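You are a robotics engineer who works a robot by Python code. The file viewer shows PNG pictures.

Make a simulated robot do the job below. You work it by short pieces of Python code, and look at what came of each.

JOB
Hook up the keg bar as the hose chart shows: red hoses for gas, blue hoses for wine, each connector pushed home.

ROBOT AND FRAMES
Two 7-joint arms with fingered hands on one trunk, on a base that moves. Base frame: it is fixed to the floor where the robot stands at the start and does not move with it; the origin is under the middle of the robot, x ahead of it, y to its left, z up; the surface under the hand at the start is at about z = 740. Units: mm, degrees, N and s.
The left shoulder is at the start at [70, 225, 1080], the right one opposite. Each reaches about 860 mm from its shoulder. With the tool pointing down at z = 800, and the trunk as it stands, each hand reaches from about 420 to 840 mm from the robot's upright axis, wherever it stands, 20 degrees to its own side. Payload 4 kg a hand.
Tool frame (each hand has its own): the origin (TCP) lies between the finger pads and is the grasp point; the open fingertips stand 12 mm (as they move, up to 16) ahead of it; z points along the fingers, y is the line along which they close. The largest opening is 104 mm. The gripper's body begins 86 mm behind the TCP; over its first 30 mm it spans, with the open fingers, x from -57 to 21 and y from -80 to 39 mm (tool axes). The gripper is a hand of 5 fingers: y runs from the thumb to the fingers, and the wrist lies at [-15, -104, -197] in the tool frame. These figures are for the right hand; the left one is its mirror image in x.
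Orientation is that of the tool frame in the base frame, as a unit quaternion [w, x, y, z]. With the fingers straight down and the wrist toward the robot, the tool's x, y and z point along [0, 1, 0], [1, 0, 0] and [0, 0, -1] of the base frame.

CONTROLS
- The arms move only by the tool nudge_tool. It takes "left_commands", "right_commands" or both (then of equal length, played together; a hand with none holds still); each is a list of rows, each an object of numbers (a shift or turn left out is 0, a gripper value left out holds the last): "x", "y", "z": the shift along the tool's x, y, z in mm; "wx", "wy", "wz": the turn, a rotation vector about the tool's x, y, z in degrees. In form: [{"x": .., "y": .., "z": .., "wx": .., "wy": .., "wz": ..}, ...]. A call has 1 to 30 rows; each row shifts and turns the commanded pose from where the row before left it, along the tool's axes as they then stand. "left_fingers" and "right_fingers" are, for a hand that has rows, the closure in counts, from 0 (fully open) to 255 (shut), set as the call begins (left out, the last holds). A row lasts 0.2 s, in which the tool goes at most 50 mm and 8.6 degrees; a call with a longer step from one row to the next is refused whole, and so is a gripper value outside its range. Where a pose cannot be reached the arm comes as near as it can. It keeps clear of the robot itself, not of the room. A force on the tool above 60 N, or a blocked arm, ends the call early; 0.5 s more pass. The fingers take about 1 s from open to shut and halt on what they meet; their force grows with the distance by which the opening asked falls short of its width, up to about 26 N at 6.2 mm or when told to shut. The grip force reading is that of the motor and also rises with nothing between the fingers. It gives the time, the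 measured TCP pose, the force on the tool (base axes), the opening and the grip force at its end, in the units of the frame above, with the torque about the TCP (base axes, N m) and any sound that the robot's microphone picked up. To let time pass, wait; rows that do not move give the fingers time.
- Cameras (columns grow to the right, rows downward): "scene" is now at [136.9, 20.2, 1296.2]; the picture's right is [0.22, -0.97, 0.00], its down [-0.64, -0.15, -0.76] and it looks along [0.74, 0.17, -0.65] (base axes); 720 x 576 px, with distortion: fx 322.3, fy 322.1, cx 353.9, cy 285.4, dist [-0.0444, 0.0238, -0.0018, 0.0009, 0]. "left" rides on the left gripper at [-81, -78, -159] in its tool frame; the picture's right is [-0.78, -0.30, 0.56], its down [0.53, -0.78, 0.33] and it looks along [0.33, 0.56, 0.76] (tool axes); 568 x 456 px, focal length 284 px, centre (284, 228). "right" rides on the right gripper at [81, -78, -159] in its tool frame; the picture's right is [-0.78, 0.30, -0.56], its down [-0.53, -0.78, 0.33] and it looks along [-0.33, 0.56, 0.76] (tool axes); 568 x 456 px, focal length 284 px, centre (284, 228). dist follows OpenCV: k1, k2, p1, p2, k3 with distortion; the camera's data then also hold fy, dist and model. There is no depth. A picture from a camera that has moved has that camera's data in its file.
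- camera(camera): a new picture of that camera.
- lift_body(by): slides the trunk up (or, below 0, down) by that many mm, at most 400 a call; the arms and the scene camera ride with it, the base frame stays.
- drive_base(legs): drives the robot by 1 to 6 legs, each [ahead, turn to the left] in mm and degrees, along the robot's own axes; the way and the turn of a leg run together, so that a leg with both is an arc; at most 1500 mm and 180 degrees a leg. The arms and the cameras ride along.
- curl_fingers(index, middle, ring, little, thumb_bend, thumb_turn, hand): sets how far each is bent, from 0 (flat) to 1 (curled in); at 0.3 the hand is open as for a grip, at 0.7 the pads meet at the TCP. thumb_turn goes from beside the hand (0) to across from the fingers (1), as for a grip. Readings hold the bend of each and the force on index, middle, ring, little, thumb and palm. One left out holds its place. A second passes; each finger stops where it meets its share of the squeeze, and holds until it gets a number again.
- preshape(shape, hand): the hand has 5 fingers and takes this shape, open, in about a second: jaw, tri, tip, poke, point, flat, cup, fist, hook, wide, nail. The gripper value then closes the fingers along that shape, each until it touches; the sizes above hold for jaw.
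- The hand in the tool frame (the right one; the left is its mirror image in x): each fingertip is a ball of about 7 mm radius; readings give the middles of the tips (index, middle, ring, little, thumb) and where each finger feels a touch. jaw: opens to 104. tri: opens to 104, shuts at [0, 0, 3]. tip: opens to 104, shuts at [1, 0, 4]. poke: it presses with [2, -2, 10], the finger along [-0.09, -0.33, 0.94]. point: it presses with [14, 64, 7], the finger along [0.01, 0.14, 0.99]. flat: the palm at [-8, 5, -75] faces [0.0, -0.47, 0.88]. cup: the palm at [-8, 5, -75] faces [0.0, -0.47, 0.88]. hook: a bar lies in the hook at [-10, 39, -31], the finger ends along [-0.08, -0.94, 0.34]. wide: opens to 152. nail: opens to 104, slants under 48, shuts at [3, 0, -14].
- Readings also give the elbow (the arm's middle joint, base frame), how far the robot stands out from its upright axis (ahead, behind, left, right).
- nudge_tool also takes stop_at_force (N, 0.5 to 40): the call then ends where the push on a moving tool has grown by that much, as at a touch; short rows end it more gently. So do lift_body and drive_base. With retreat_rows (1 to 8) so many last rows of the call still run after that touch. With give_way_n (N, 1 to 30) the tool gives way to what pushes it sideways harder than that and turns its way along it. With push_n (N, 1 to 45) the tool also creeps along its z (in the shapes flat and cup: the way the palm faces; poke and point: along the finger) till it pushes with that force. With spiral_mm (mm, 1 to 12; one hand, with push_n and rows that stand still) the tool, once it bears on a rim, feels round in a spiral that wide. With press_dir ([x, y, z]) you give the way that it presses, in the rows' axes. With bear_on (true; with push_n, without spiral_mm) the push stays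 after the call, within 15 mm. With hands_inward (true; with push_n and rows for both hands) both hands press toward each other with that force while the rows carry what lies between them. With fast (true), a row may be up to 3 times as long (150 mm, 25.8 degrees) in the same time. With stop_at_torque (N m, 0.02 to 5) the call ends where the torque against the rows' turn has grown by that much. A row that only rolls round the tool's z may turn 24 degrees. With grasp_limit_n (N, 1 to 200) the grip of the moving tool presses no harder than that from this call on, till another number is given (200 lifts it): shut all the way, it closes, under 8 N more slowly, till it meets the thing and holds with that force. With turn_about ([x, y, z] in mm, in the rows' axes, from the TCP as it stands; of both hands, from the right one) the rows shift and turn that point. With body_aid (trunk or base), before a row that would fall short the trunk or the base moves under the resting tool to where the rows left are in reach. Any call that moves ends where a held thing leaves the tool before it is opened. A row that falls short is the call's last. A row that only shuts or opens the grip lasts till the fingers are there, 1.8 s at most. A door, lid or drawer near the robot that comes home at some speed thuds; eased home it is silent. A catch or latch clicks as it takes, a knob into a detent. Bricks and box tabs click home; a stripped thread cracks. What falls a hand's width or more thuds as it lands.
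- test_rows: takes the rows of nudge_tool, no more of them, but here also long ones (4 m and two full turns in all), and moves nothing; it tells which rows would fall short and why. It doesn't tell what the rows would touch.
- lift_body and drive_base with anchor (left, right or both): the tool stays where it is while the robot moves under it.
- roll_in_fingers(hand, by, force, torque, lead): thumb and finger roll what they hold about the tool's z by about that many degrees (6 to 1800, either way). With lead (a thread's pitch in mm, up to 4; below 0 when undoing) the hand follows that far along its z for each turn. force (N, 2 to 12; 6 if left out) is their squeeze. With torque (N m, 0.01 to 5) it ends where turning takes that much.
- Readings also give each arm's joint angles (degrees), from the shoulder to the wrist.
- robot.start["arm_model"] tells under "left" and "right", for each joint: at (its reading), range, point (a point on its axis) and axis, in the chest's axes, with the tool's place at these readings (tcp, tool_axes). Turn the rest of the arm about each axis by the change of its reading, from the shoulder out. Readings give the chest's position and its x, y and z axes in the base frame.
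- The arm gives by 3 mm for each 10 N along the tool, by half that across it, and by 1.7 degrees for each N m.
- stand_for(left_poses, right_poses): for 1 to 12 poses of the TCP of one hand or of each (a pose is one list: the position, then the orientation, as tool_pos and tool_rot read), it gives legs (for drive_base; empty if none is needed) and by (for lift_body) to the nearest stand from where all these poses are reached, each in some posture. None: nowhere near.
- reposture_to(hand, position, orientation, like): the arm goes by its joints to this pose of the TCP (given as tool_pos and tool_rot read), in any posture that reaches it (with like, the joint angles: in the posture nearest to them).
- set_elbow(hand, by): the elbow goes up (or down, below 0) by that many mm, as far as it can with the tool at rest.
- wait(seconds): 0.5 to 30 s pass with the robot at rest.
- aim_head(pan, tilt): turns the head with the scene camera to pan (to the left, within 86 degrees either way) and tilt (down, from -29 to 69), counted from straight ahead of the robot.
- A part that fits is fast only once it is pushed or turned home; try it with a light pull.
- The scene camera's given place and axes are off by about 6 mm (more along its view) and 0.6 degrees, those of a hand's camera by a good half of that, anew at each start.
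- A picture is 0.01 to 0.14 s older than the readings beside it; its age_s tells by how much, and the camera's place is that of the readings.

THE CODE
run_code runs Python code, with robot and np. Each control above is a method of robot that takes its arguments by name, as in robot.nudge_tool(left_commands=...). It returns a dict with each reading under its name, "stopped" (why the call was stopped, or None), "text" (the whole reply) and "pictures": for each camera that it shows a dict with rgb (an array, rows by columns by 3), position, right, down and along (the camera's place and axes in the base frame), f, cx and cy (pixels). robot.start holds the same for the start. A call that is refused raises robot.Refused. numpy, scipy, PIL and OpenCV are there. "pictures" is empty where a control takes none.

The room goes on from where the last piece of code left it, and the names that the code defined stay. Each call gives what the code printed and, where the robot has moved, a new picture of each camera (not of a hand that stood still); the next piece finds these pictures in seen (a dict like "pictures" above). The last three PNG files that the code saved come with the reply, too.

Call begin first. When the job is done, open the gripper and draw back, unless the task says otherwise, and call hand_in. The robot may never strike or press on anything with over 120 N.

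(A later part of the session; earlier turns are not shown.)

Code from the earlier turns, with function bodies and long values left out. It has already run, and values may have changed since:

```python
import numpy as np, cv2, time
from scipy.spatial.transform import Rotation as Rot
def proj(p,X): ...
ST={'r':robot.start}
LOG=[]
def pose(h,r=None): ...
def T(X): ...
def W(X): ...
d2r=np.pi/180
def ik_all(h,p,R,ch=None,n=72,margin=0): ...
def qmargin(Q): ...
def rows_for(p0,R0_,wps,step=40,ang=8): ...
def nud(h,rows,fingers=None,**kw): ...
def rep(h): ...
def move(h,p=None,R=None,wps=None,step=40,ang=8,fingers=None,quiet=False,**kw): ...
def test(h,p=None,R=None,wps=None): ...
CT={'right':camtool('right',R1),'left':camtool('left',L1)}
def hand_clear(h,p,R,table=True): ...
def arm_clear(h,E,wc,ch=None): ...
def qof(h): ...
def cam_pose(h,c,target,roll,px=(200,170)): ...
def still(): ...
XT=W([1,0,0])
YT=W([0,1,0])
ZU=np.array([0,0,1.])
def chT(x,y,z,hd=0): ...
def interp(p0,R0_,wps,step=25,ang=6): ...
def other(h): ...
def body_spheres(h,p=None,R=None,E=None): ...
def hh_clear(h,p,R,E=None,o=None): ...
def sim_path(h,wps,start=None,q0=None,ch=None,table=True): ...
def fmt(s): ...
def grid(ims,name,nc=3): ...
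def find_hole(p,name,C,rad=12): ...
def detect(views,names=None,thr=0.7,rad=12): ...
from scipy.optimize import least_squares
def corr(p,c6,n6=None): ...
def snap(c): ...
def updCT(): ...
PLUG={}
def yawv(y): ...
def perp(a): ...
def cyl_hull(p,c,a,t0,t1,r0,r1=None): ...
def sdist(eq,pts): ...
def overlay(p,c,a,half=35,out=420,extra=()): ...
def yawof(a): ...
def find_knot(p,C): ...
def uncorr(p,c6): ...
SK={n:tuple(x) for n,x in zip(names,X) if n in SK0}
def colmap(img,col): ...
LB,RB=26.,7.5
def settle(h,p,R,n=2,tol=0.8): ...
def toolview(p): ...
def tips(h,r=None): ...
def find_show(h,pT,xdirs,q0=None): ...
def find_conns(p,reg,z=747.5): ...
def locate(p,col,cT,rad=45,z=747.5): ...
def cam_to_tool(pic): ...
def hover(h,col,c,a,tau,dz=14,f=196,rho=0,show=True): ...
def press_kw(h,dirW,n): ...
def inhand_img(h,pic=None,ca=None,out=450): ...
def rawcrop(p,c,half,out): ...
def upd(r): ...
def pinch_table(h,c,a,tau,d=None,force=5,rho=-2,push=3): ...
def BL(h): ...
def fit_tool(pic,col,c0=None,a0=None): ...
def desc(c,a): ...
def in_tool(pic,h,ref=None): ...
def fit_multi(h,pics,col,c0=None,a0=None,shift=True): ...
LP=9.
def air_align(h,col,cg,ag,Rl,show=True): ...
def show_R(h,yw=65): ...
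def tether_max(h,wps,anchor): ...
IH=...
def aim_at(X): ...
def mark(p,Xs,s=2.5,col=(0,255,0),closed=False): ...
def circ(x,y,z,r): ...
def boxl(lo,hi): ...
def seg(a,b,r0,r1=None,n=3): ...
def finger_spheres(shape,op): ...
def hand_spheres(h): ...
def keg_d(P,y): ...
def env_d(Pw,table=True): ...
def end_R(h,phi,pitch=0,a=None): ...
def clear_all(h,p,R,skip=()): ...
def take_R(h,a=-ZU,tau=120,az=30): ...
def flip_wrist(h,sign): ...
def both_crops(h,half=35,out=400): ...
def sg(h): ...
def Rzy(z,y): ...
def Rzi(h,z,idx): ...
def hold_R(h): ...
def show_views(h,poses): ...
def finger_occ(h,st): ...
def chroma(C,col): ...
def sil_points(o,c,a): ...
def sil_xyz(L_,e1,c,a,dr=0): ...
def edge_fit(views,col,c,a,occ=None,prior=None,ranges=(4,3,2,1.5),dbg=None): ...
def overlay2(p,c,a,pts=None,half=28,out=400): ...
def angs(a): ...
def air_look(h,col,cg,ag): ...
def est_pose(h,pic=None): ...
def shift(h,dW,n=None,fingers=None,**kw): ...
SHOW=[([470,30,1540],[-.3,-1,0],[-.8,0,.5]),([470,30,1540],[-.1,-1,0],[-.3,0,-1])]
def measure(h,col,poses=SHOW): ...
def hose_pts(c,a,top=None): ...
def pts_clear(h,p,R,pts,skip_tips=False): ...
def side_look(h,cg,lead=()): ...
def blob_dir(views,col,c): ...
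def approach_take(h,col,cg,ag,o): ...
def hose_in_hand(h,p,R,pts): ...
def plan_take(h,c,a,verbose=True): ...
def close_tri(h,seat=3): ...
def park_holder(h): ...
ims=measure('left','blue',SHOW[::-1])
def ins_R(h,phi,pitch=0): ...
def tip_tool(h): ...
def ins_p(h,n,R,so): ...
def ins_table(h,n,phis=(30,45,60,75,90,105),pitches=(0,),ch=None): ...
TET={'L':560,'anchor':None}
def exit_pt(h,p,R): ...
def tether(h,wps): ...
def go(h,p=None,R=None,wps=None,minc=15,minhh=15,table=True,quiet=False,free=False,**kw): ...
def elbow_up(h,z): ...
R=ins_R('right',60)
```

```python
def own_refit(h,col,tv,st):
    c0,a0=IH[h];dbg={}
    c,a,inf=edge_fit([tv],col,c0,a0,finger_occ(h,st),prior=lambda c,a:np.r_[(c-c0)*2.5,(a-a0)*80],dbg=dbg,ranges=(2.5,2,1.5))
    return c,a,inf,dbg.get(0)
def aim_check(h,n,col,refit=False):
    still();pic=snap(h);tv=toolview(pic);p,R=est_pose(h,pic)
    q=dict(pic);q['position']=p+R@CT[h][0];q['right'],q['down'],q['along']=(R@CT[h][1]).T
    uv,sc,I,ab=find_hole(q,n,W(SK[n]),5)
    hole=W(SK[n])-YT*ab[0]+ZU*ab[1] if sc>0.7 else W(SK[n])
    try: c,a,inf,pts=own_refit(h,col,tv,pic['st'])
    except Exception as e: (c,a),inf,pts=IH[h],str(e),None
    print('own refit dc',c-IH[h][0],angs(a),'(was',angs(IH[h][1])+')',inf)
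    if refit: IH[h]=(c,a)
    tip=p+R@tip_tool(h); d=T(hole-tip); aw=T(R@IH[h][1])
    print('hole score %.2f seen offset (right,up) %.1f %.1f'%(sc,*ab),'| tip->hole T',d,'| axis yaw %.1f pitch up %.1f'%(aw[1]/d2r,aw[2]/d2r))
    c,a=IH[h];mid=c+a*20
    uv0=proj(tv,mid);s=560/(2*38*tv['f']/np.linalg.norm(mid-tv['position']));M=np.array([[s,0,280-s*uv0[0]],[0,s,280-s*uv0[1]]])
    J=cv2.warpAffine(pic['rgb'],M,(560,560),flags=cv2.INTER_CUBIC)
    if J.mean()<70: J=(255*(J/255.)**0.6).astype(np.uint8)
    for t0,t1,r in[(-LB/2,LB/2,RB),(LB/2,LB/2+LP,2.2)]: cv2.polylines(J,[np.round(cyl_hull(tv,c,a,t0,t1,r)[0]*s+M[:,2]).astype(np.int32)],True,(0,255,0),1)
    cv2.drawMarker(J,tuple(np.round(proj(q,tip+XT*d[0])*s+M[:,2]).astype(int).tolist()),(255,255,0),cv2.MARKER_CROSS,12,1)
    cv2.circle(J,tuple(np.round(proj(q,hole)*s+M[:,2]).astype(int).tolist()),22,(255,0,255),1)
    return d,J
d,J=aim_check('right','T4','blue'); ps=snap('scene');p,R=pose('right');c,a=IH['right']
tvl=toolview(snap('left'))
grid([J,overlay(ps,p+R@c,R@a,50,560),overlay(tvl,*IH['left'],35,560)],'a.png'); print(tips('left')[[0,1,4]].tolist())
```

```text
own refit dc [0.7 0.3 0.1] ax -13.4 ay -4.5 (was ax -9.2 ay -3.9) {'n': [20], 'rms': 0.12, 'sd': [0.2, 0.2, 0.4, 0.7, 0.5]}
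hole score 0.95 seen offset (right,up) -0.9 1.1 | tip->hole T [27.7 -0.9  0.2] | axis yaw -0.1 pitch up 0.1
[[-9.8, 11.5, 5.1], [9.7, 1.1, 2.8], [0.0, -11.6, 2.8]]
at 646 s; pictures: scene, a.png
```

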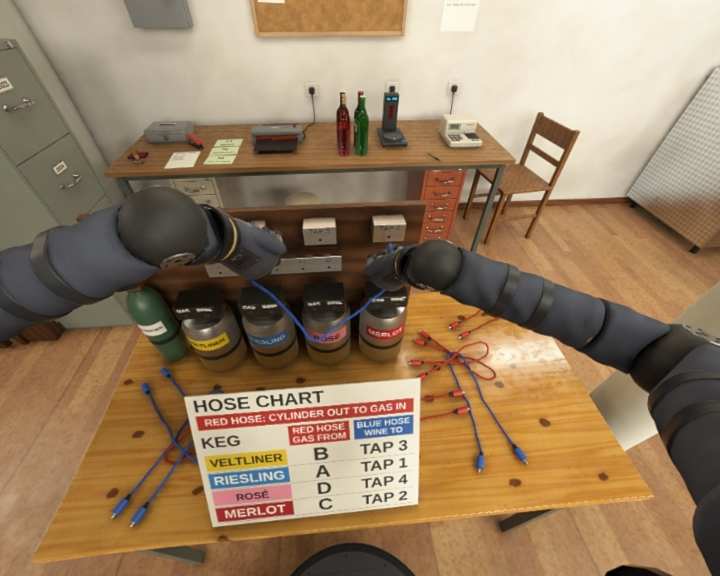

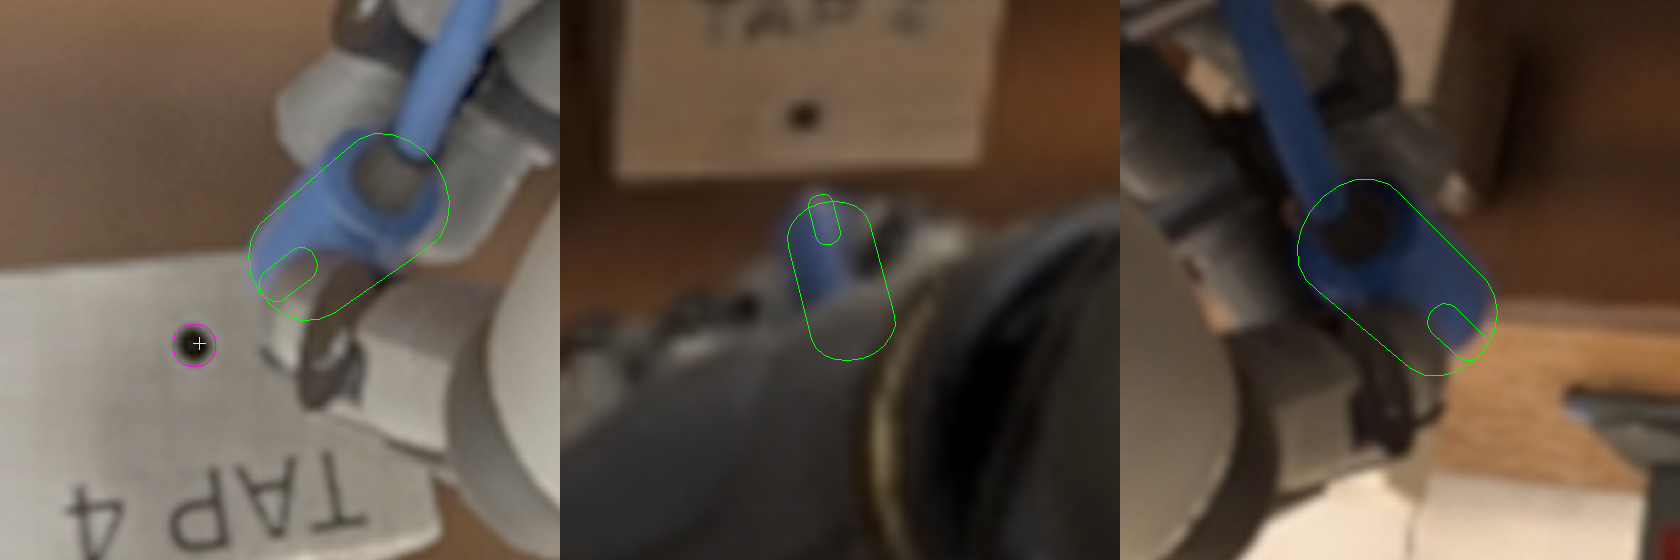

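```python
def rel_move(h,dW,rotW=None,about=None,step=10,**kw):
    """shift a tool point by dW (base) and turn about it by rotvec rotW (base), relative to the commanded pose"""
    p,R=pose(h); Rw=np.eye(3) if rotW is None else Rot.from_rotvec(rotW).as_matrix(); t=tip_tool(h) if about is None else about
    R1=Rw@R; p1=p+R@t+dW-R1@t
    return nud(h,rows_for(p,R,[(p1,R1)],step,4),**kw)
def align(h,d,so,pitch=0):
    R=pose(h)[1]; aw=R@IH[h][1]; tgt=XT*np.cos(pitch*d2r)-ZU*np.sin(pitch*d2r)
    return rel_move(h,W(d)-XT*so,np.cross(aw,tgt))
def depth(h,n,pic=None):
    p,R=est_pose(h,pic); d=T(p+R@tip_tool(h)-W(SK[n])); r=ST['r']
    print('%s tip rel hole'%n,d,'F',T(r[h+'_force']),'gap',r[h+'_finger_gap'],r[h+'_finger forces']); return d
d,J=aim_check('right','T4','blue',refit=True)
align('right',d,12)
d,J=aim_check('right','T4','blue')
align('right',d,3); depth('right','T4')
r=shift('right',XT*13,n=13,stop_at_force=3); depth('right','T4')
pr=snap('right'); grid([J,overlay(toolview(pr),*IH['right'],38,560)],'a.png')
```

```text
own refit dc [0.7 0.2 0.1] ax -13.6 ay -4.4 (was ax -9.2 ay -3.9) {'n': [21], 'rms': 0.13, 'sd': [0.2, 0.2, 0.4, 0.7, 0.5]}
hole score 0.95 seen offset (right,up) -0.9 1.1 | tip->hole T [27.8 -1.7 -0.2] | axis yaw 3.5 pitch up 2.6
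own refit dc [-0.   0.2 -0.1] ax -14.1 ay -4.4 (was ax -13.6 ay -4.4) {'n': [21], 'rms': 0.09, 'sd': [0.2, 0.2, 0.3, 0.6, 0.4]}
hole score 0.80 seen offset (right,up) 0.1 0.6 | tip->hole T [13.1 -1.  -0.3] | axis yaw 0.1 pitch up -0.1
T4 tip rel hole [-2.4 -0.5  0.4] F [ 0.6 -0.   0. ] gap 6.5 [4.4, 4.0, 0.0, 0.0, 6.8, 0.0]
STOPPED: stopped in row 7 (right hand): the force on the tool changed by as much as was asked; the commanded pose now l
T4 tip rel hole [ 0.7 -1.1  0.5] F [-0.6  1.  -0.5] gap 6.5 [4.4, 5.6, 0.0, 0.0, 6.2, 0.1]
at 651 s; pictures: scene, right, a.png
```

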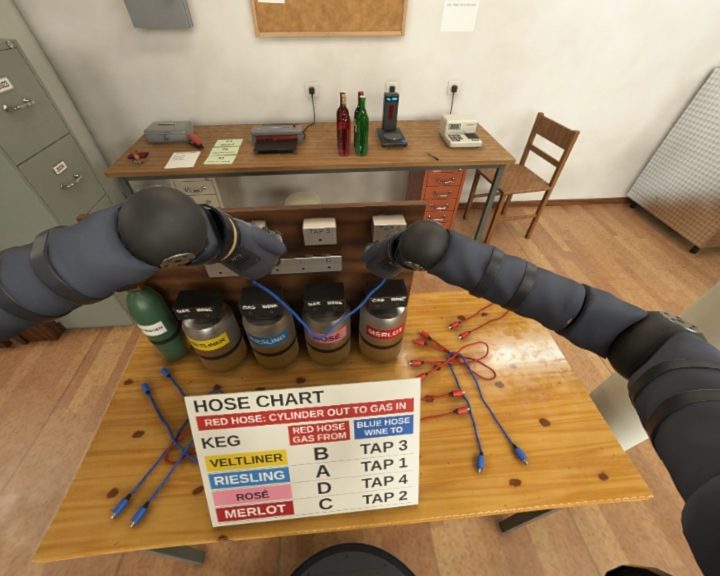

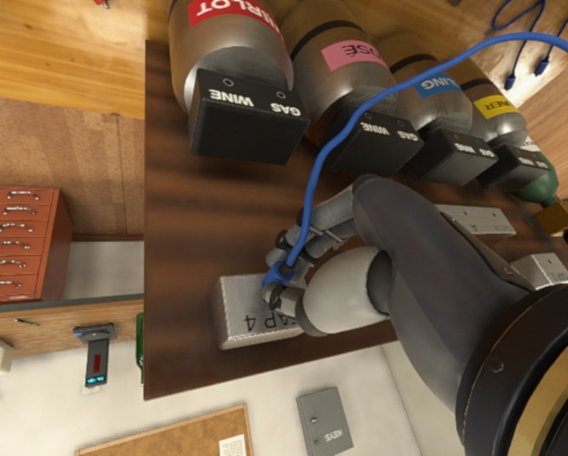

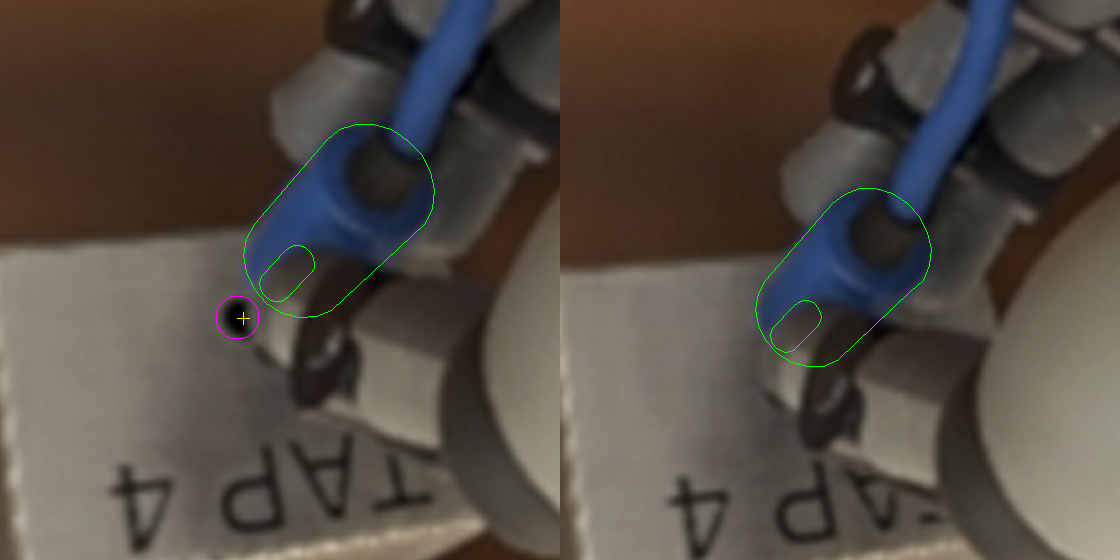

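```python
nud('right',[{}]*2,fingers=255,grasp_limit_n=14)
r=nud('right',[{}]*5,spiral_mm=3,**press_kw('right',XT,10))
print([l for l in r['text'].split('\n') if not l.startswith(('left_','right_'))])
pr=snap('right'); depth('right','T4',pr); c,a,inf,pts=own_refit('right','blue',toolview(pr),pr['st']);print(c,angs(a),inf)
grid([overlay(toolview(pr),*IH['right'],38,560)],'a.png')
```

```text
['t: 668.7', "right joints allow a turn about the tool's z of: [130.0, -160.0]", 'the right tool went since the first touch: [3.0, 1.5, 1.1]', 'trunk travel left (down, up): [-825.0, 115.0]', 'robot x, y, heading: [102.3, 17.3, 10.2]', 'stands out: [692.0, 270.0, 507.0, 468.0]', 'chest position: [95.5, 18.7, 1331.4]', 'chest axes: [[0.9841, 0.1775, 0.0012], [-0.1775, 0.9841, -0.0008], [-0.0013, 0.0006, 1.0]]', 'head pan, tilt: [-5.0, 44.9]']
T4 tip rel hole [5.6 1.2 1.7] F [-7.7  2.8 -0.1] gap 7.1 [9.1, 11.4, 0.0, 0.0, 14.0, 0.0]
[1.9 1.4 5.8] ax -13.1 ay -5.2 {'n': [20], 'rms': 0.11, 'sd': [0.2, 0.3, 0.4, 0.7, 0.5]}
at 669 s; pictures: scene, right, a.png
```

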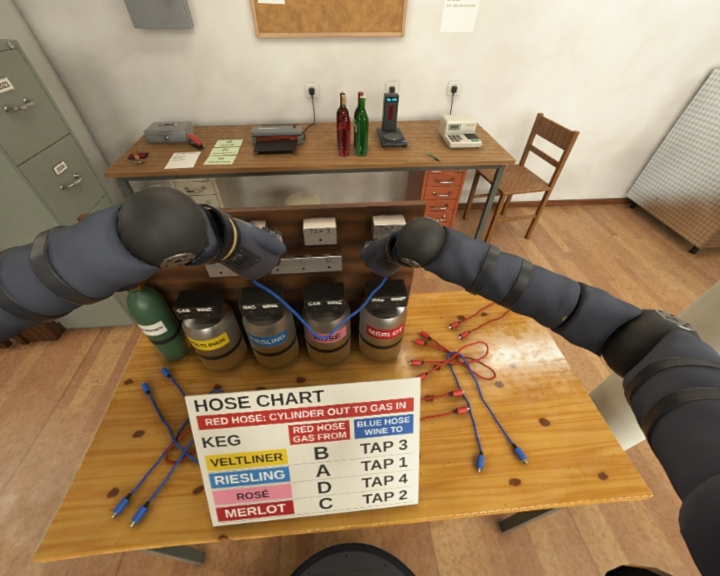

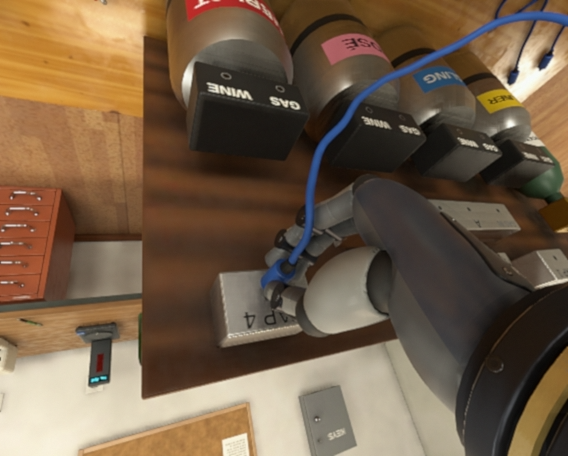

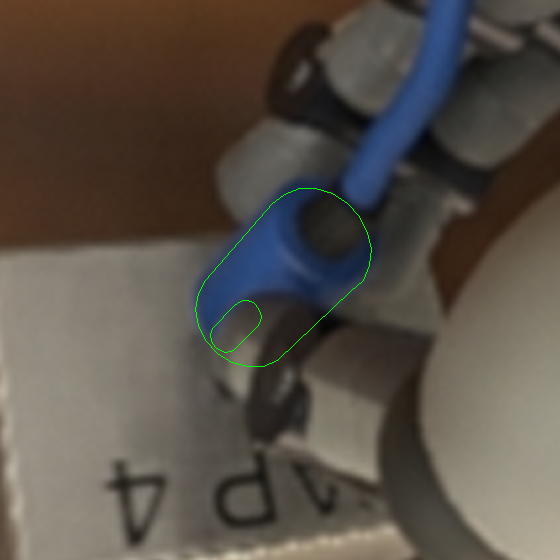

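```python
def pnp(pic,skip=(),verbose=True):
    ob,_=detect([pic],[n for n in SK if n not in skip and n not in PLUG],thr=0.7,rad=7)
    if not ob: return pic,0
    Xs=W(np.array([SK[o[1]] for o in ob]));uv=np.array([o[2] for o in ob]);z=np.zeros(6)
    f=lambda x:np.r_[((np.atleast_2d(proj(corr(pic,z,x),Xs))-uv)/0.15).ravel(),x/[2,2,2,.25,.25,.25]]
    s=least_squares(f,z,loss='soft_l1',f_scale=2)
    if verbose: print('pnp',[o[1] for o in ob],'shift T',T(s.x[:3]),'rot',np.round(T(s.x[3:]),2).tolist(),'res',np.round(np.abs(s.fun[:-6]).max()*.15,2))
    return corr(pic,z,s.x),len(ob)
for q in [q for q in LOG if q['cam']=='right'][-4:]:
    q2,n=pnp(q,('T4',)); pc_,Rc=cam_to_tool(q2); print('   tip rel hole by pnp',T(pc_+Rc@tip_tool('right')-W(SK['T4'])))
```

```text
pnp ['Rog', 'Meg', 'Mew'] shift T [-0.9 -0.9 -0.8] rot [0.08, 0.09, -0.1] res 0.1
   tip rel hole by pnp [-28.2   1.7   0.7]
pnp ['IN', 'A', 'T1', 'Rog', 'Meg', 'Mew'] shift T [-1.2 -0.3 -1.2] rot [0.05, 0.0, -0.1] res 0.2
   tip rel hole by pnp [-13.1   0.5   0.2]
pnp ['IN', 'A', 'T1', 'Rog', 'Meg', 'Mew'] shift T [-1.2 -2.  -0.1] rot [-0.01, -0.03, -0.05] res 0.14
   tip rel hole by pnp [ 0.1 -1.   0.2]
pnp ['IN', 'A', 'B', 'T1', 'Row', 'Meg', 'Mew'] shift T [-2.1  0.5  0.1] rot [-0.14, -0.03, -0.09] res 0.23
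   tip rel hole by pnp [4.6 0.6 1.7]
at 669 s; pictures: none, as the robot has not moved
```

```python
def find_side(h,n,maxn=5,xs=(-35,-70,-110)):
    S0=W(SK[n])-XT*6; out=[]; oh=body_spheres(other(h)); cur=pose(h)
    for dx in xs:
      for ang in(15,35,55,75):
        for dist in(230,300):
            c=S0+XT*dx+dist*(YT*(-sg(h))*np.sin(ang*d2r)+ZU*np.cos(ang*d2r))
            for px in((70,70),(60,228),(80,390),(284,50),(200,170)):
                for roll in range(0,360,20):
                    p,R=cam_pose(h,c,S0,roll,px)
                    ea=Rot.from_matrix(cur[1].T@R).magnitude()/d2r
                    if ea>110: continue
                    if hh_clear(h,p,R,None,oh)<30 or hand_clear(h,p,R)[0]<35: continue
                    if TET['L']:
                        A=W(SK[TET['anchor']])-XT*50 if TET['anchor'] else exit_pt(other(h),*pose(other(h)))
                        if np.linalg.norm(exit_pt(h,p,R)-A)>TET['L']-120: continue
                    Q,E,wc=ik_all(h,p,R,margin=10,n=24);Q=Q[Q[:,5]<-15]
                    if len(Q): out.append((np.abs(Q-qof(h)).max(1).min()*0.5+ea*.3-dx*0.5+dist*.1,p,R,dx,ang,dist,px))
    out.sort(key=lambda t:t[0]);res=[]
    for o in out[:25]:
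        s=sim_path(h,[(o[1],o[2])])
        if s['fail'] is None and s['jump']<20 and s['hand'][0]>25 and s['hh']>25 and s['self']>15 and s['arm']>25: res.append(o); print(T(o[1]),o[3:],fmt(s))
        if len(res)>=maxn: break
    return res
t0=time.time();res=find_side('left','T4',3);print(time.time()-t0)
```

```text
[ 847.9 -113.2 1260.4] (-35, 55, 230, (284, 50)) hand 52 board#31 arm 161 self 125 hh 46 jump 11 m 23 fail None q [76, 7, -62, 63, 74, -38, -136]
[ 880.   -91.7 1238.3] (-35, 55, 230, (284, 50)) hand 36 board#31 arm 158 self 120 hh 61 jump 9 m 24 fail None q [79, 2, -61, 51, 74, -44, -122]
[ 839.3  -60.2 1300.6] (-35, 55, 300, (284, 50)) hand 91 board#30 arm 198 self 141 hh 87 jump 10 m 23 fail None q [78, 16, -61, 70, 83, -43, -142]
2.295219898223877
at 669 s; pictures: none, as the robot has not moved
```

```python
def F(h):
    r=nud(h,[{}]*3); k=[k for k in r if 'mean' in k and h in k]
    return T(r[k[0]] if k else r[h+'_force'])
shift('right',-XT*2.5); r=nud('right',[{}]*3); print([k for k in r if 'mean' in k]); print('centre',F('right')); depth('right','T4')
for nm,d in[('left',YT),('right',-YT),('up',ZU),('down',-ZU)]:
    shift('right',d*1.5); print(nm,F('right')); shift('right',-d*1.5)
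print('centre',F('right')); depth('right','T4')
```

```text
['left_mean force', 'right_mean force']
centre [-2.5  3.5 -0.1]
T4 tip rel hole [4.9 1.  0.8] F [-1.5  4.5 -0.5] gap 7.1 [9.4, 11.7, 0.0, 0.0, 13.0, 0.1]
left [-2.3  1.8  0.6]
right [-3.3  4.8  0.3]
up [-3.5  4.1 -2. ]
down [-3.4  3.8  1.4]
centre [-3.8  4.  -0.2]
T4 tip rel hole [4.4 0.8 0.5] F [-3.7  4.2 -0.7] gap 7.1 [9.3, 12.4, 0.1, 0.0, 13.4, 0.0]
at 678 s; pictures: scene
```

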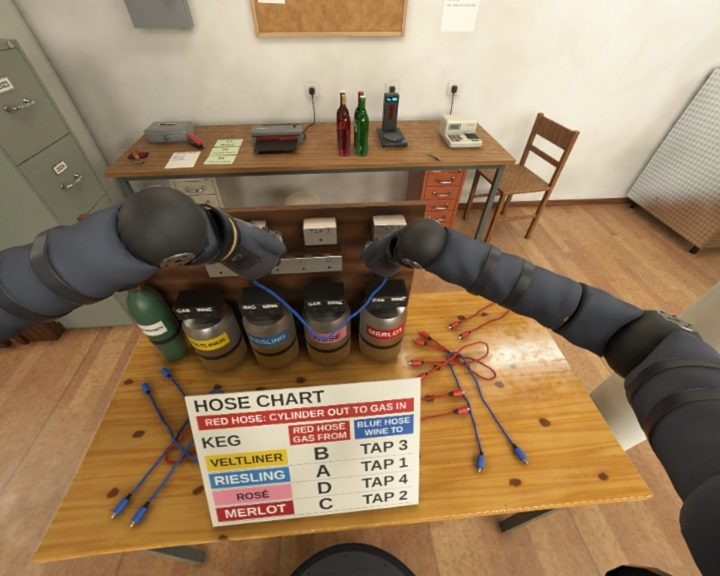

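```python
def relieve(h,it=3,k=1.2,tol=0.7):
    for i in range(it):
        f=F(h)
        if np.hypot(f[1],f[2])<tol: break
        shift(h,W([0,*np.clip(f[1:]/k*0.8,-2.5,2.5)]))
    return f
print(relieve('right')); depth('right','T4')
for i in range(6):
    shift('right',XT*1.5); f=F('right'); d=depth('right','T4'); print('   ',f)
    if f[0]<-16: break
pr=snap('right'); q2,n=pnp(pr,('T4',)); pc_,Rc=cam_to_tool(q2); print('   tip rel hole by pnp',T(pc_+Rc@tip_tool('right')-W(SK['T4'])))
grid([overlay(toolview(pr),*IH['right'],38,560)],'a.png')
```

```text
[-2.3  0.4  1.3]
T4 tip rel hole [4.4 0.5 1.6] F [-2.3  0.8  0.1] gap 7.0 [8.8, 9.7, 0.0, 0.1, 14.5, 0.1]
T4 tip rel hole [4.5 0.7 1.4] F [-4.   0.4  0.4] gap 7.0 [9.0, 9.6, 0.1, 0.0, 14.5, 0.1]
    [-4.  -0.1  0.5]
T4 tip rel hole [5.3 1.2 0.6] F [-7.9 -0.3  0.1] gap 7.0 [9.0, 9.4, 0.0, 0.0, 14.8, 0.0]
    [-7.4  0.   0.1]
T4 tip rel hole [5.6 1.3 0.3] F [-9.  -0.6  0.3] gap 7.1 [9.1, 9.2, 0.0, 0.0, 15.3, 0.0]
    [-8.9 -0.3  0.7]
T4 tip rel hole [4.9 1.  1.1] F [-12.1   0.1  -0.4] gap 7.1 [9.5, 9.1, 0.0, 0.0, 16.1, 0.1]
    [-12.   -0.6   0.1]
T4 tip rel hole [4.8 1.1 1.6] F [-14.1  -0.6  -1. ] gap 7.0 [10.0, 8.9, 0.0, 0.0, 16.7, 0.0]
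    [-13.6  -1.2   0.1]
T4 tip rel hole [5.3 1.2 1.3] F [-15.6  -0.8   0.7] gap 7.3 [10.0, 8.8, 0.0, 0.0, 17.2, 0.0]
    [-15.5  -0.7  -0.1]
pnp ['IN', 'A', 'B', 'T1', 'Row', 'Meg', 'Mew'] shift T [-1.8 -1.2 -1.8] rot [-0.0, -0.06, 0.04] res 0.14
   tip rel hole by pnp [6.  1.5 1.1]
at 688 s; pictures: scene, a.png
```

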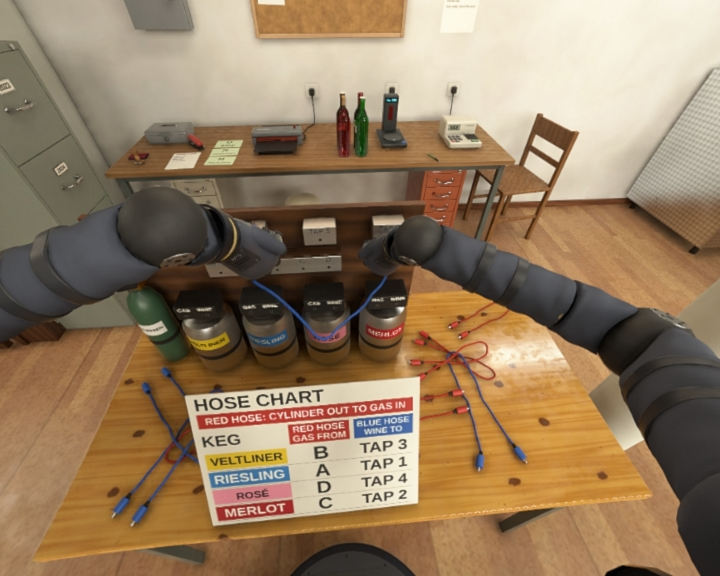

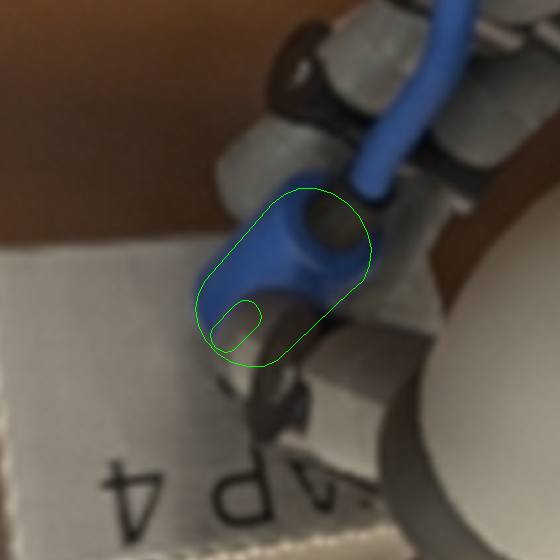

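```python
def FT(h,n=4):
    r=nud(h,[{}]*n); return T(r[h+'_mean force']),T(r[h+'_torque'])
shift('right',-XT*4); f,t=FT('right'); print(f,np.round(t,3).tolist()); depth('right','T4')
piv=tip_tool('right')-IH['right'][1]*3
for nm,ax in[('yaw+',ZU),('yaw-',-ZU),('pitchdn',YT),('pitchup',-YT)]:
    rel_move('right',np.zeros(3),ax*4*d2r,about=piv); f,t=FT('right'); print(nm,f,np.round(t,3).tolist()); depth('right','T4')
    rel_move('right',np.zeros(3),-ax*4*d2r,about=piv)
f,t=FT('right'); print(f,np.round(t,3).tolist()); depth('right','T4')
pr=snap('right');grid([overlay(toolview(pr),*IH['right'],38,560)],'a.png')
```

```text
[-9.8 -0.5 -0.3] [-0.029, 0.066, -0.02]
T4 tip rel hole [5.  1.1 1. ] F [-10.2  -0.7   0.5] gap 7.2 [9.9, 8.9, 0.0, 0.0, 16.0, 0.1]
yaw+ [-9.   0.2 -0.3] [0.036, 0.034, 0.0]
T4 tip rel hole [5.4 1.8 1.7] F [-9.2  0.9 -0.2] gap 7.2 [9.9, 9.6, 0.0, 0.0, 15.4, 0.1]
yaw- [-9.  -1.1  0.2] [-0.024, 0.035, 0.06]
T4 tip rel hole [6.  1.1 1.1] F [-9.4 -1.1  0.1] gap 7.4 [9.9, 10.2, 0.0, 0.0, 16.0, 0.0]
pitchdn [-9.   0.3 -0.6] [-0.031, 0.056, 0.03]
T4 tip rel hole [5.7 1.8 1. ] F [-8.6  0.2 -0.1] gap 7.2 [10.1, 9.2, 0.0, 0.0, 15.0, 0.1]
pitchup [-8.1 -0.2  1.8] [0.01, 0.059, 0.01]
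T4 tip rel hole [6.5 2.  1.5] F [-8.9 -0.8  1.3] gap 7.2 [8.6, 9.4, 0.1, 0.0, 15.8, 0.1]
[-8.4 -0.4 -0.3] [-0.024, 0.096, 0.06]
T4 tip rel hole [6.3 1.9 0.5] F [-8.1 -0.6 -0.6] gap 7.2 [9.9, 9.6, 0.1, 0.0, 15.2, 0.1]
at 699 s; pictures: scene, a.png
```

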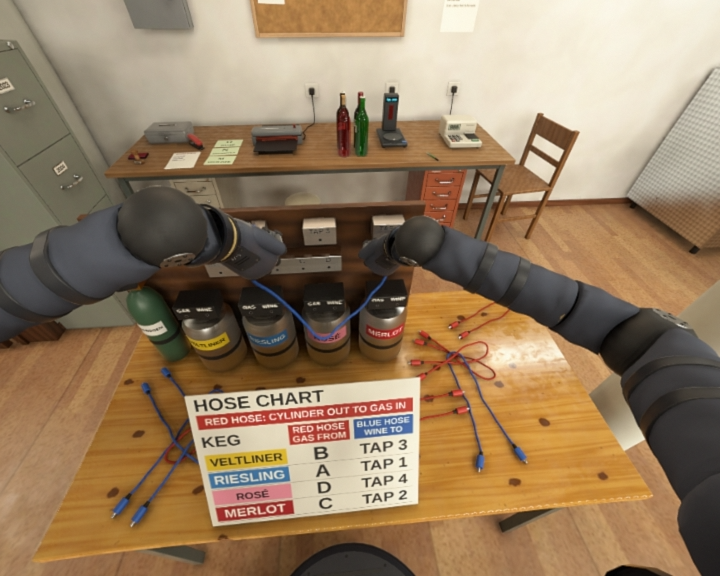

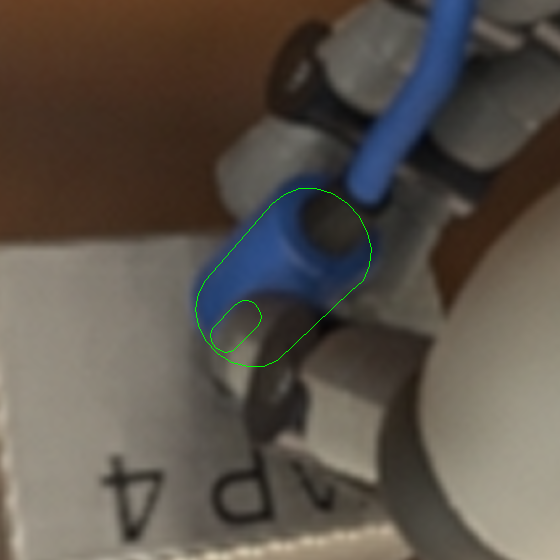

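```python
shift('right',-XT*4); print(F('right')); depth('right','T4')
def find_side(h,n,maxn=3,xs=(-40,-80,-130,-180),xmax=770,eamax=100,angs_=(35,55,75,90)):
    S0=W(SK[n])-XT*6; out=[]; oh=body_spheres(other(h)); cur=pose(h)
    for dx in xs:
      for ang in angs_:
        for dist in(230,290,350):
            c=S0+XT*dx+dist*(YT*(-sg(h))*np.sin(ang*d2r)+ZU*np.cos(ang*d2r))
            for px in((70,70),(60,228),(80,390),(284,50),(450,50),(200,170)):
                for roll in range(0,360,20):
                    p,R=cam_pose(h,c,S0,roll,px)
                    ea=Rot.from_matrix(cur[1].T@R).magnitude()/d2r
                    if ea>eamax or T(p)[0]>xmax: continue
                    if hh_clear(h,p,R,None,oh)<40 or hand_clear(h,p,R)[0]<35: continue
                    if TET['L']:
                        A=W(SK[TET['anchor']])-XT*50 if TET['anchor'] else exit_pt(other(h),*pose(other(h)))
                        if np.linalg.norm(exit_pt(h,p,R)-A)>TET['L']-120: continue
                    Q,E,wc=ik_all(h,p,R,margin=10,n=24);Q=Q[Q[:,5]<-15]
                    if len(Q): out.append((np.abs(Q-qof(h)).max(1).min()*0.5+ea*.3-dx*0.3+dist*.1,p,R,dx,ang,dist,px))
    out.sort(key=lambda t:t[0]);res=[]
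    for o in out[:25]:
        s=sim_path(h,[(o[1],o[2])])
        if s['fail'] is None and s['jump']<20 and s['hand'][0]>25 and s['hh']>25 and s['self']>15 and s['arm']>25: res.append(o); print(T(o[1]),o[3:],fmt(s))
        if len(res)>=maxn: break
    return res
res=find_side('left','T4',3)
```

```text
[-2.7 -0.1 -0.4]
T4 tip rel hole [5.7 1.8 0.8] F [-1.2 -0.8 -0.4] gap 7.1 [9.5, 9.7, 0.1, 0.0, 14.1, 0.0]
[ 768.9  -27.5 1289.8] (-80, 55, 350, (200, 170)) hand 115 taps#28 arm 200 self 143 hh 86 jump 9 m 25 fail None q [76, 17, -46, 74, 89, -73, -133]
[ 732.3 -155.6 1326.9] (-40, 35, 290, (70, 70)) hand 136 taps#28 arm 231 self 122 hh 32 jump 11 m 12 fail None q [86, 1, -53, 55, 103, -76, -160]
[ 769.1  -99.4 1310.1] (-40, 35, 350, (200, 170)) hand 124 taps#28 arm 254 self 116 hh 60 jump 13 m 21 fail None q [94, 0, -59, 48, 91, -86, -151]
at 700 s; pictures: scene
```

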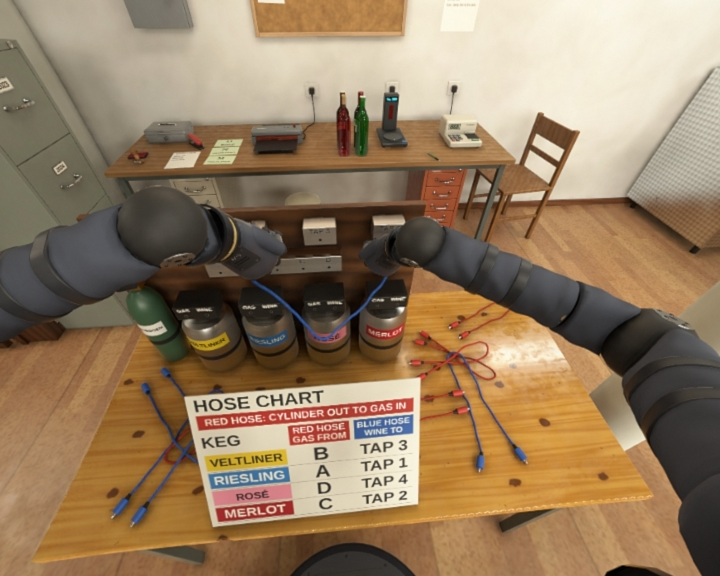

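```python
lp_wait=pose('left')
go('left',res[0][1],res[0][2],step=20,ang=6); still(); pl1=snap('left'); depth('right','T4')
pl2,n=pnp(pl1,('T4',))
def seated(n,dep=LP): return W(SK[n])+XT*(dep-LP-LB/2),XT
grid([rawcrop(pl2,W(SK['T4'])-XT*10,40,600),overlay(pl2,*seated('T4'),40,600)],'a.png')
```

```text
left T [ 768.7  -24.6 1289.5] F [-0.8  0.2 -0.1] gap 0.0 ff [6.6, 2.6, 0.0, 0.0, 5.0, 0.0] q [78, 20, -52, 74, 95, -69, -134] elbT [ 480.6  322.5 1277.5]
T4 tip rel hole [5.8 1.9 0.9] F [-3.1  0.4 -0.7] gap 7.1 [9.3, 9.8, 0.1, 0.0, 13.9, 0.1]
pnp ['T3'] shift T [1.3 0.8 0. ] rot [0.04, -0.07, 0.07] res 0.0
at 704 s; pictures: scene, left, a.png
```

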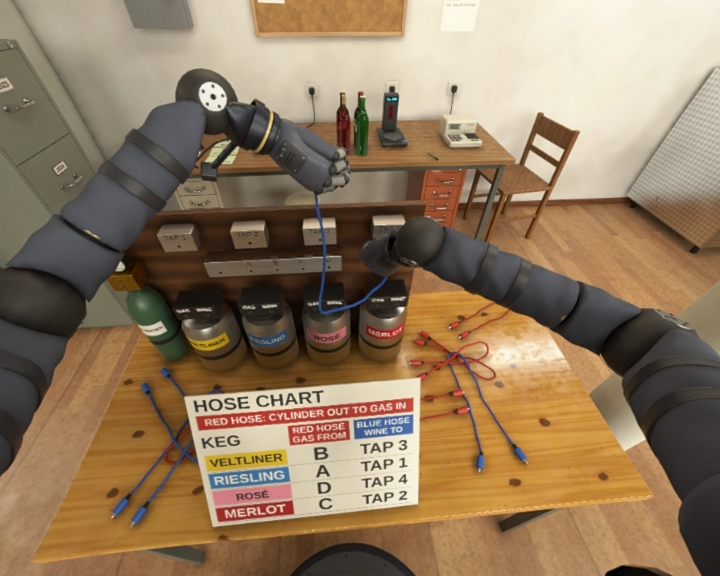

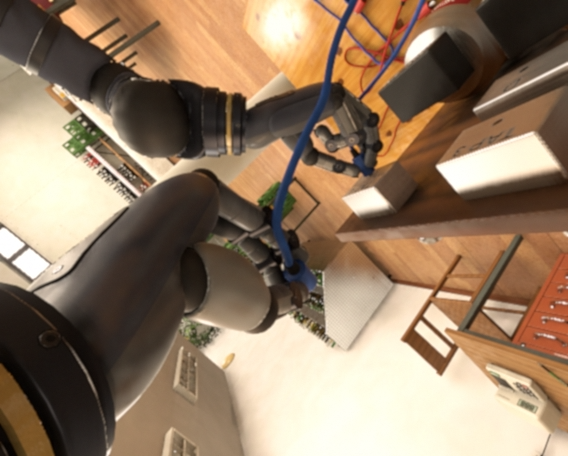

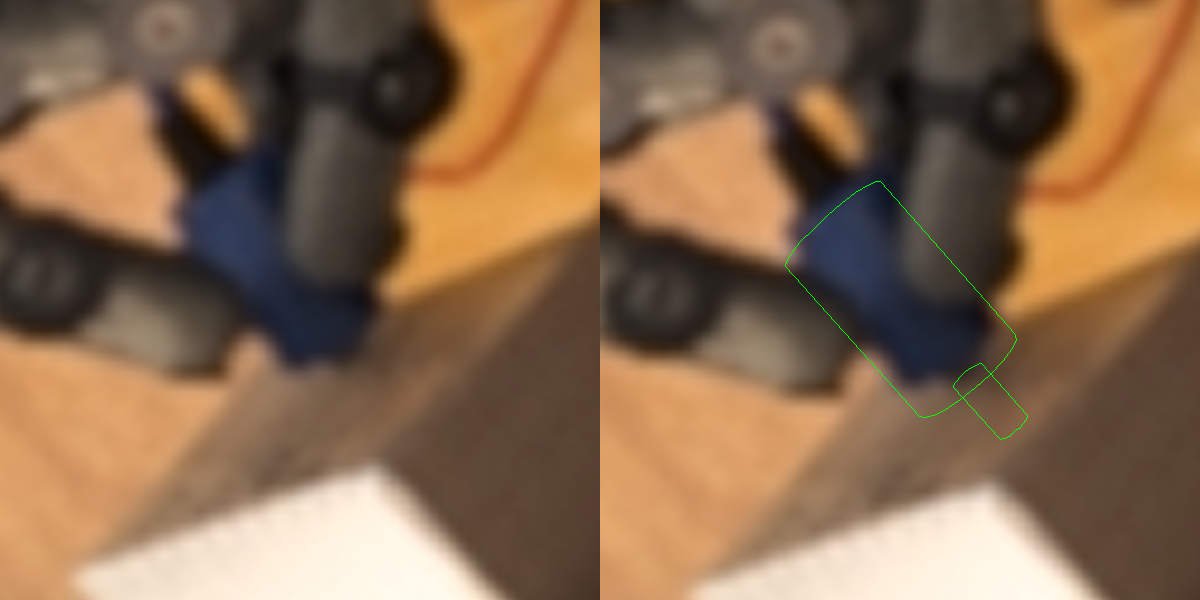

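```python
nud('right',[{}]*2,fingers=255,grasp_limit_n=24)
r=shift('right',XT*18,n=6,stop_at_force=22); depth('right','T4'); print(F('right'))
pl1=snap('left'); pl2,n=pnp(pl1,('T4',)); pr=snap('right')
f=F('right')
if f[0]<-5: shift('right',XT*(f[0]+3)/1.6); print(F('right')); depth('right','T4')
pl3,n=pnp(snap('left'),('T4',)); pr=snap('right')
grid([overlay(pl2,*seated('T4'),40,500),overlay(pl3,*seated('T4'),40,500),overlay(toolview(pr),*IH['right'],38,500)],'a.png')
```

```text
STOPPED: stopped in row 6 (right hand): the force on the tool changed by as much as was asked; the commanded pose now l
>> heard: snap
T4 tip rel hole [10.7 -2.2  4. ] F [-10.   -5.2   2.9] gap 0.8 [17.8, 8.7, 0.0, 0.0, 25.1, 0.0]
[-12.1  -4.7   3.9]
pnp ['T3'] shift T [ 1.2  0.9 -0.1] rot [0.05, -0.06, 0.06] res 0.0
[-4.2 -4.5  3.8]
T4 tip rel hole [10.4 -2.8  4.8] F [-3.6 -4.   4.2] gap 0.6 [17.2, 9.0, 0.0, 0.1, 23.9, 0.0]
pnp ['T3'] shift T [ 1.4  1.2 -0.2] rot [0.07, -0.07, 0.08] res 0.01
at 714 s; pictures: scene, right, a.png
```

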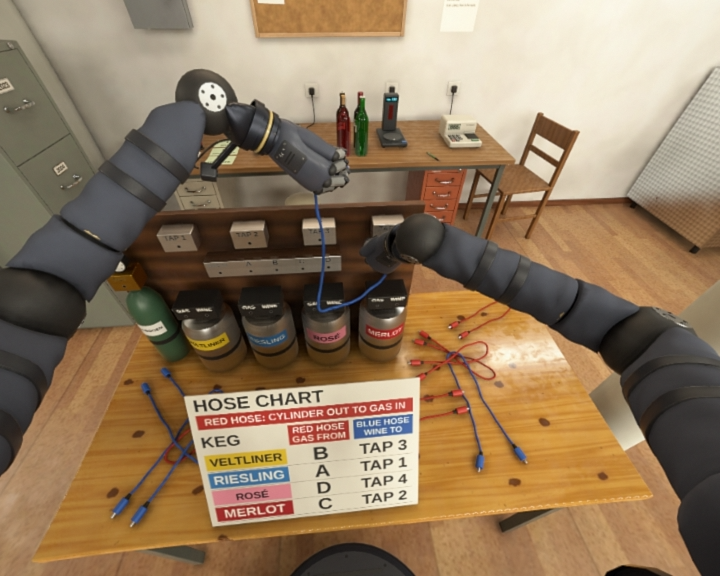

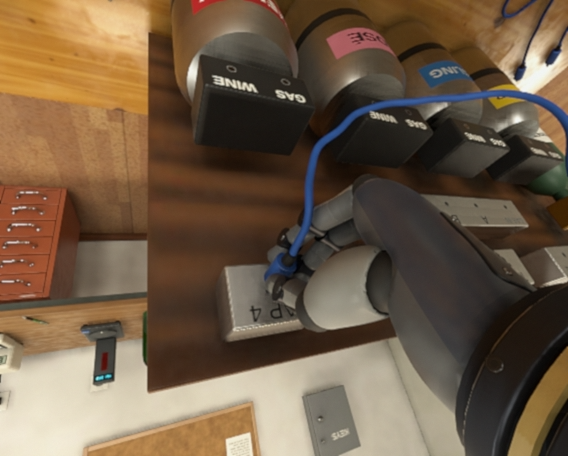

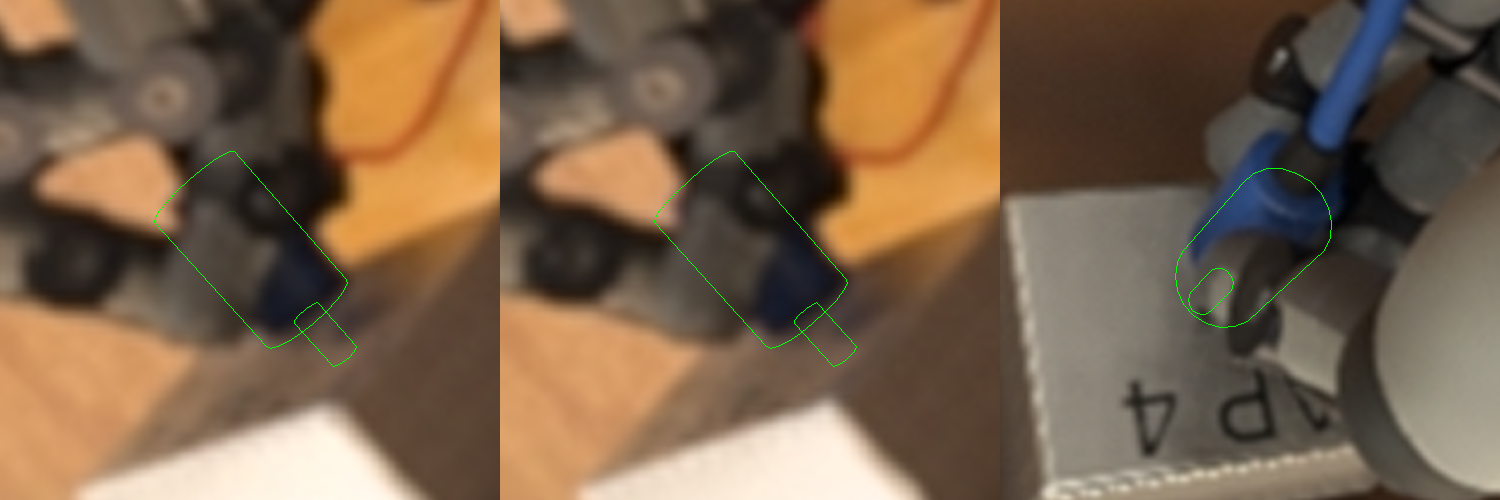

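```python
nud('right',[{}]*2,fingers=255,grasp_limit_n=8); print(relieve('right')); d0=depth('right','T4')
for i in range(4):
    shift('right',-XT*1.5); f=F('right'); print(f); depth('right','T4')
    if f[0]>2.5: break
pl3,n=pnp(snap('left'),('T4',))
grid([overlay(pl3,*seated('T4'),40,500)],'a.png')
```

```text
[-4.4 -0.6  0.8]
T4 tip rel hole [ 9.7 -2.   5.4] F [-3.9 -0.4 -0.8] gap 0.0 [8.6, 0.0, 0.0, 0.0, 10.6, 0.0]
[-1.3 -0.2  1.2]
T4 tip rel hole [ 9.3 -2.   5.2] F [-0.5 -0.4  1. ] gap 0.0 [7.4, 4.4, 0.1, 0.1, 8.2, 0.0]
[-0.2 -0.5  0.8]
T4 tip rel hole [ 9.  -2.1  4.6] F [-0.2 -0.7  0.9] gap 0.0 [7.3, 4.6, 0.0, 0.0, 7.9, 0.1]
[ 2.8 -0.6  1.2]
T4 tip rel hole [ 8.2 -2.5  4. ] F [ 1.4 -0.1  1. ] gap 0.0 [8.4, 5.0, 0.0, 0.0, 9.8, 0.0]
at 723 s; pictures: scene, a.png
```

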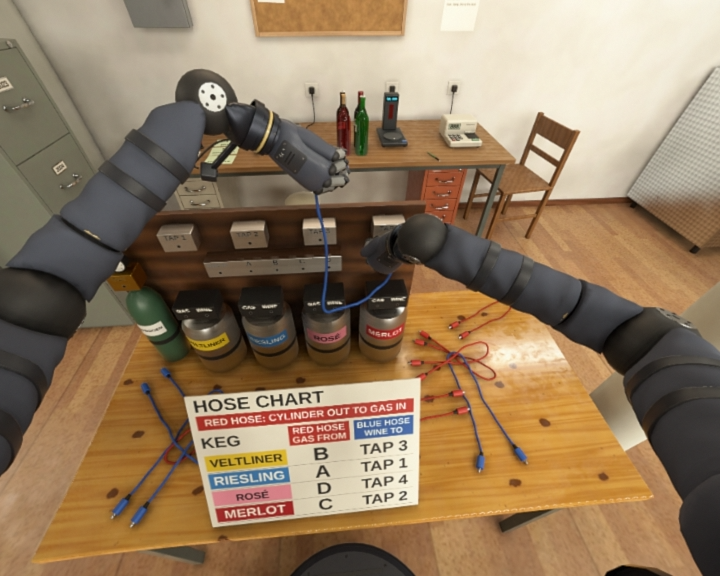

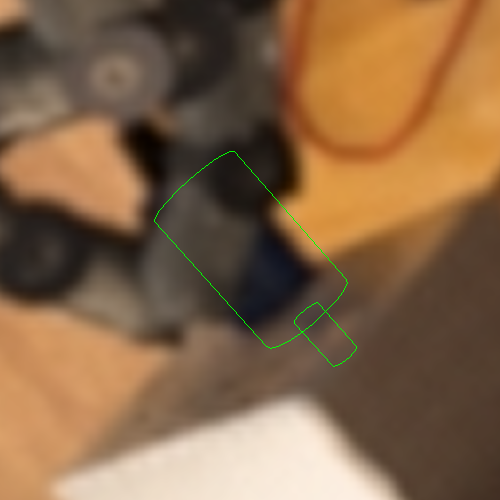

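```python
shift('right',XT*2)
nud('right',[{}]*5,fingers=175)
pl3,n=pnp(snap('left'),('T4',))
p,R=pose('right'); r=move('right',p-XT*35-R[:,0]*12,step=6)
still(); pr,n=pnp(snap('right'),('T4',)); pl4,n=pnp(snap('left'),('T4',))
grid([overlay(q,*seated('T4'),40,500) for q in(pl3,pl4,pr)],'a.png')
```

```text
right T [ 749.  -121.3 1127.9] F [-0.7  0.   0.6] gap 33.0 ff [0.0, 0.0, 0.1, 0.0, 0.0, 0.0] q [62, 35, -67, 106, 31, -72, -86] elbT [ 422.8 -398.2 1204. ]
pnp ['IN', 'T1', 'Rog', 'Meg', 'Mew'] shift T [-1.1  0.2 -0.4] rot [-0.06, 0.04, -0.2] res 0.16
at 729 s; pictures: scene, right, a.png
```

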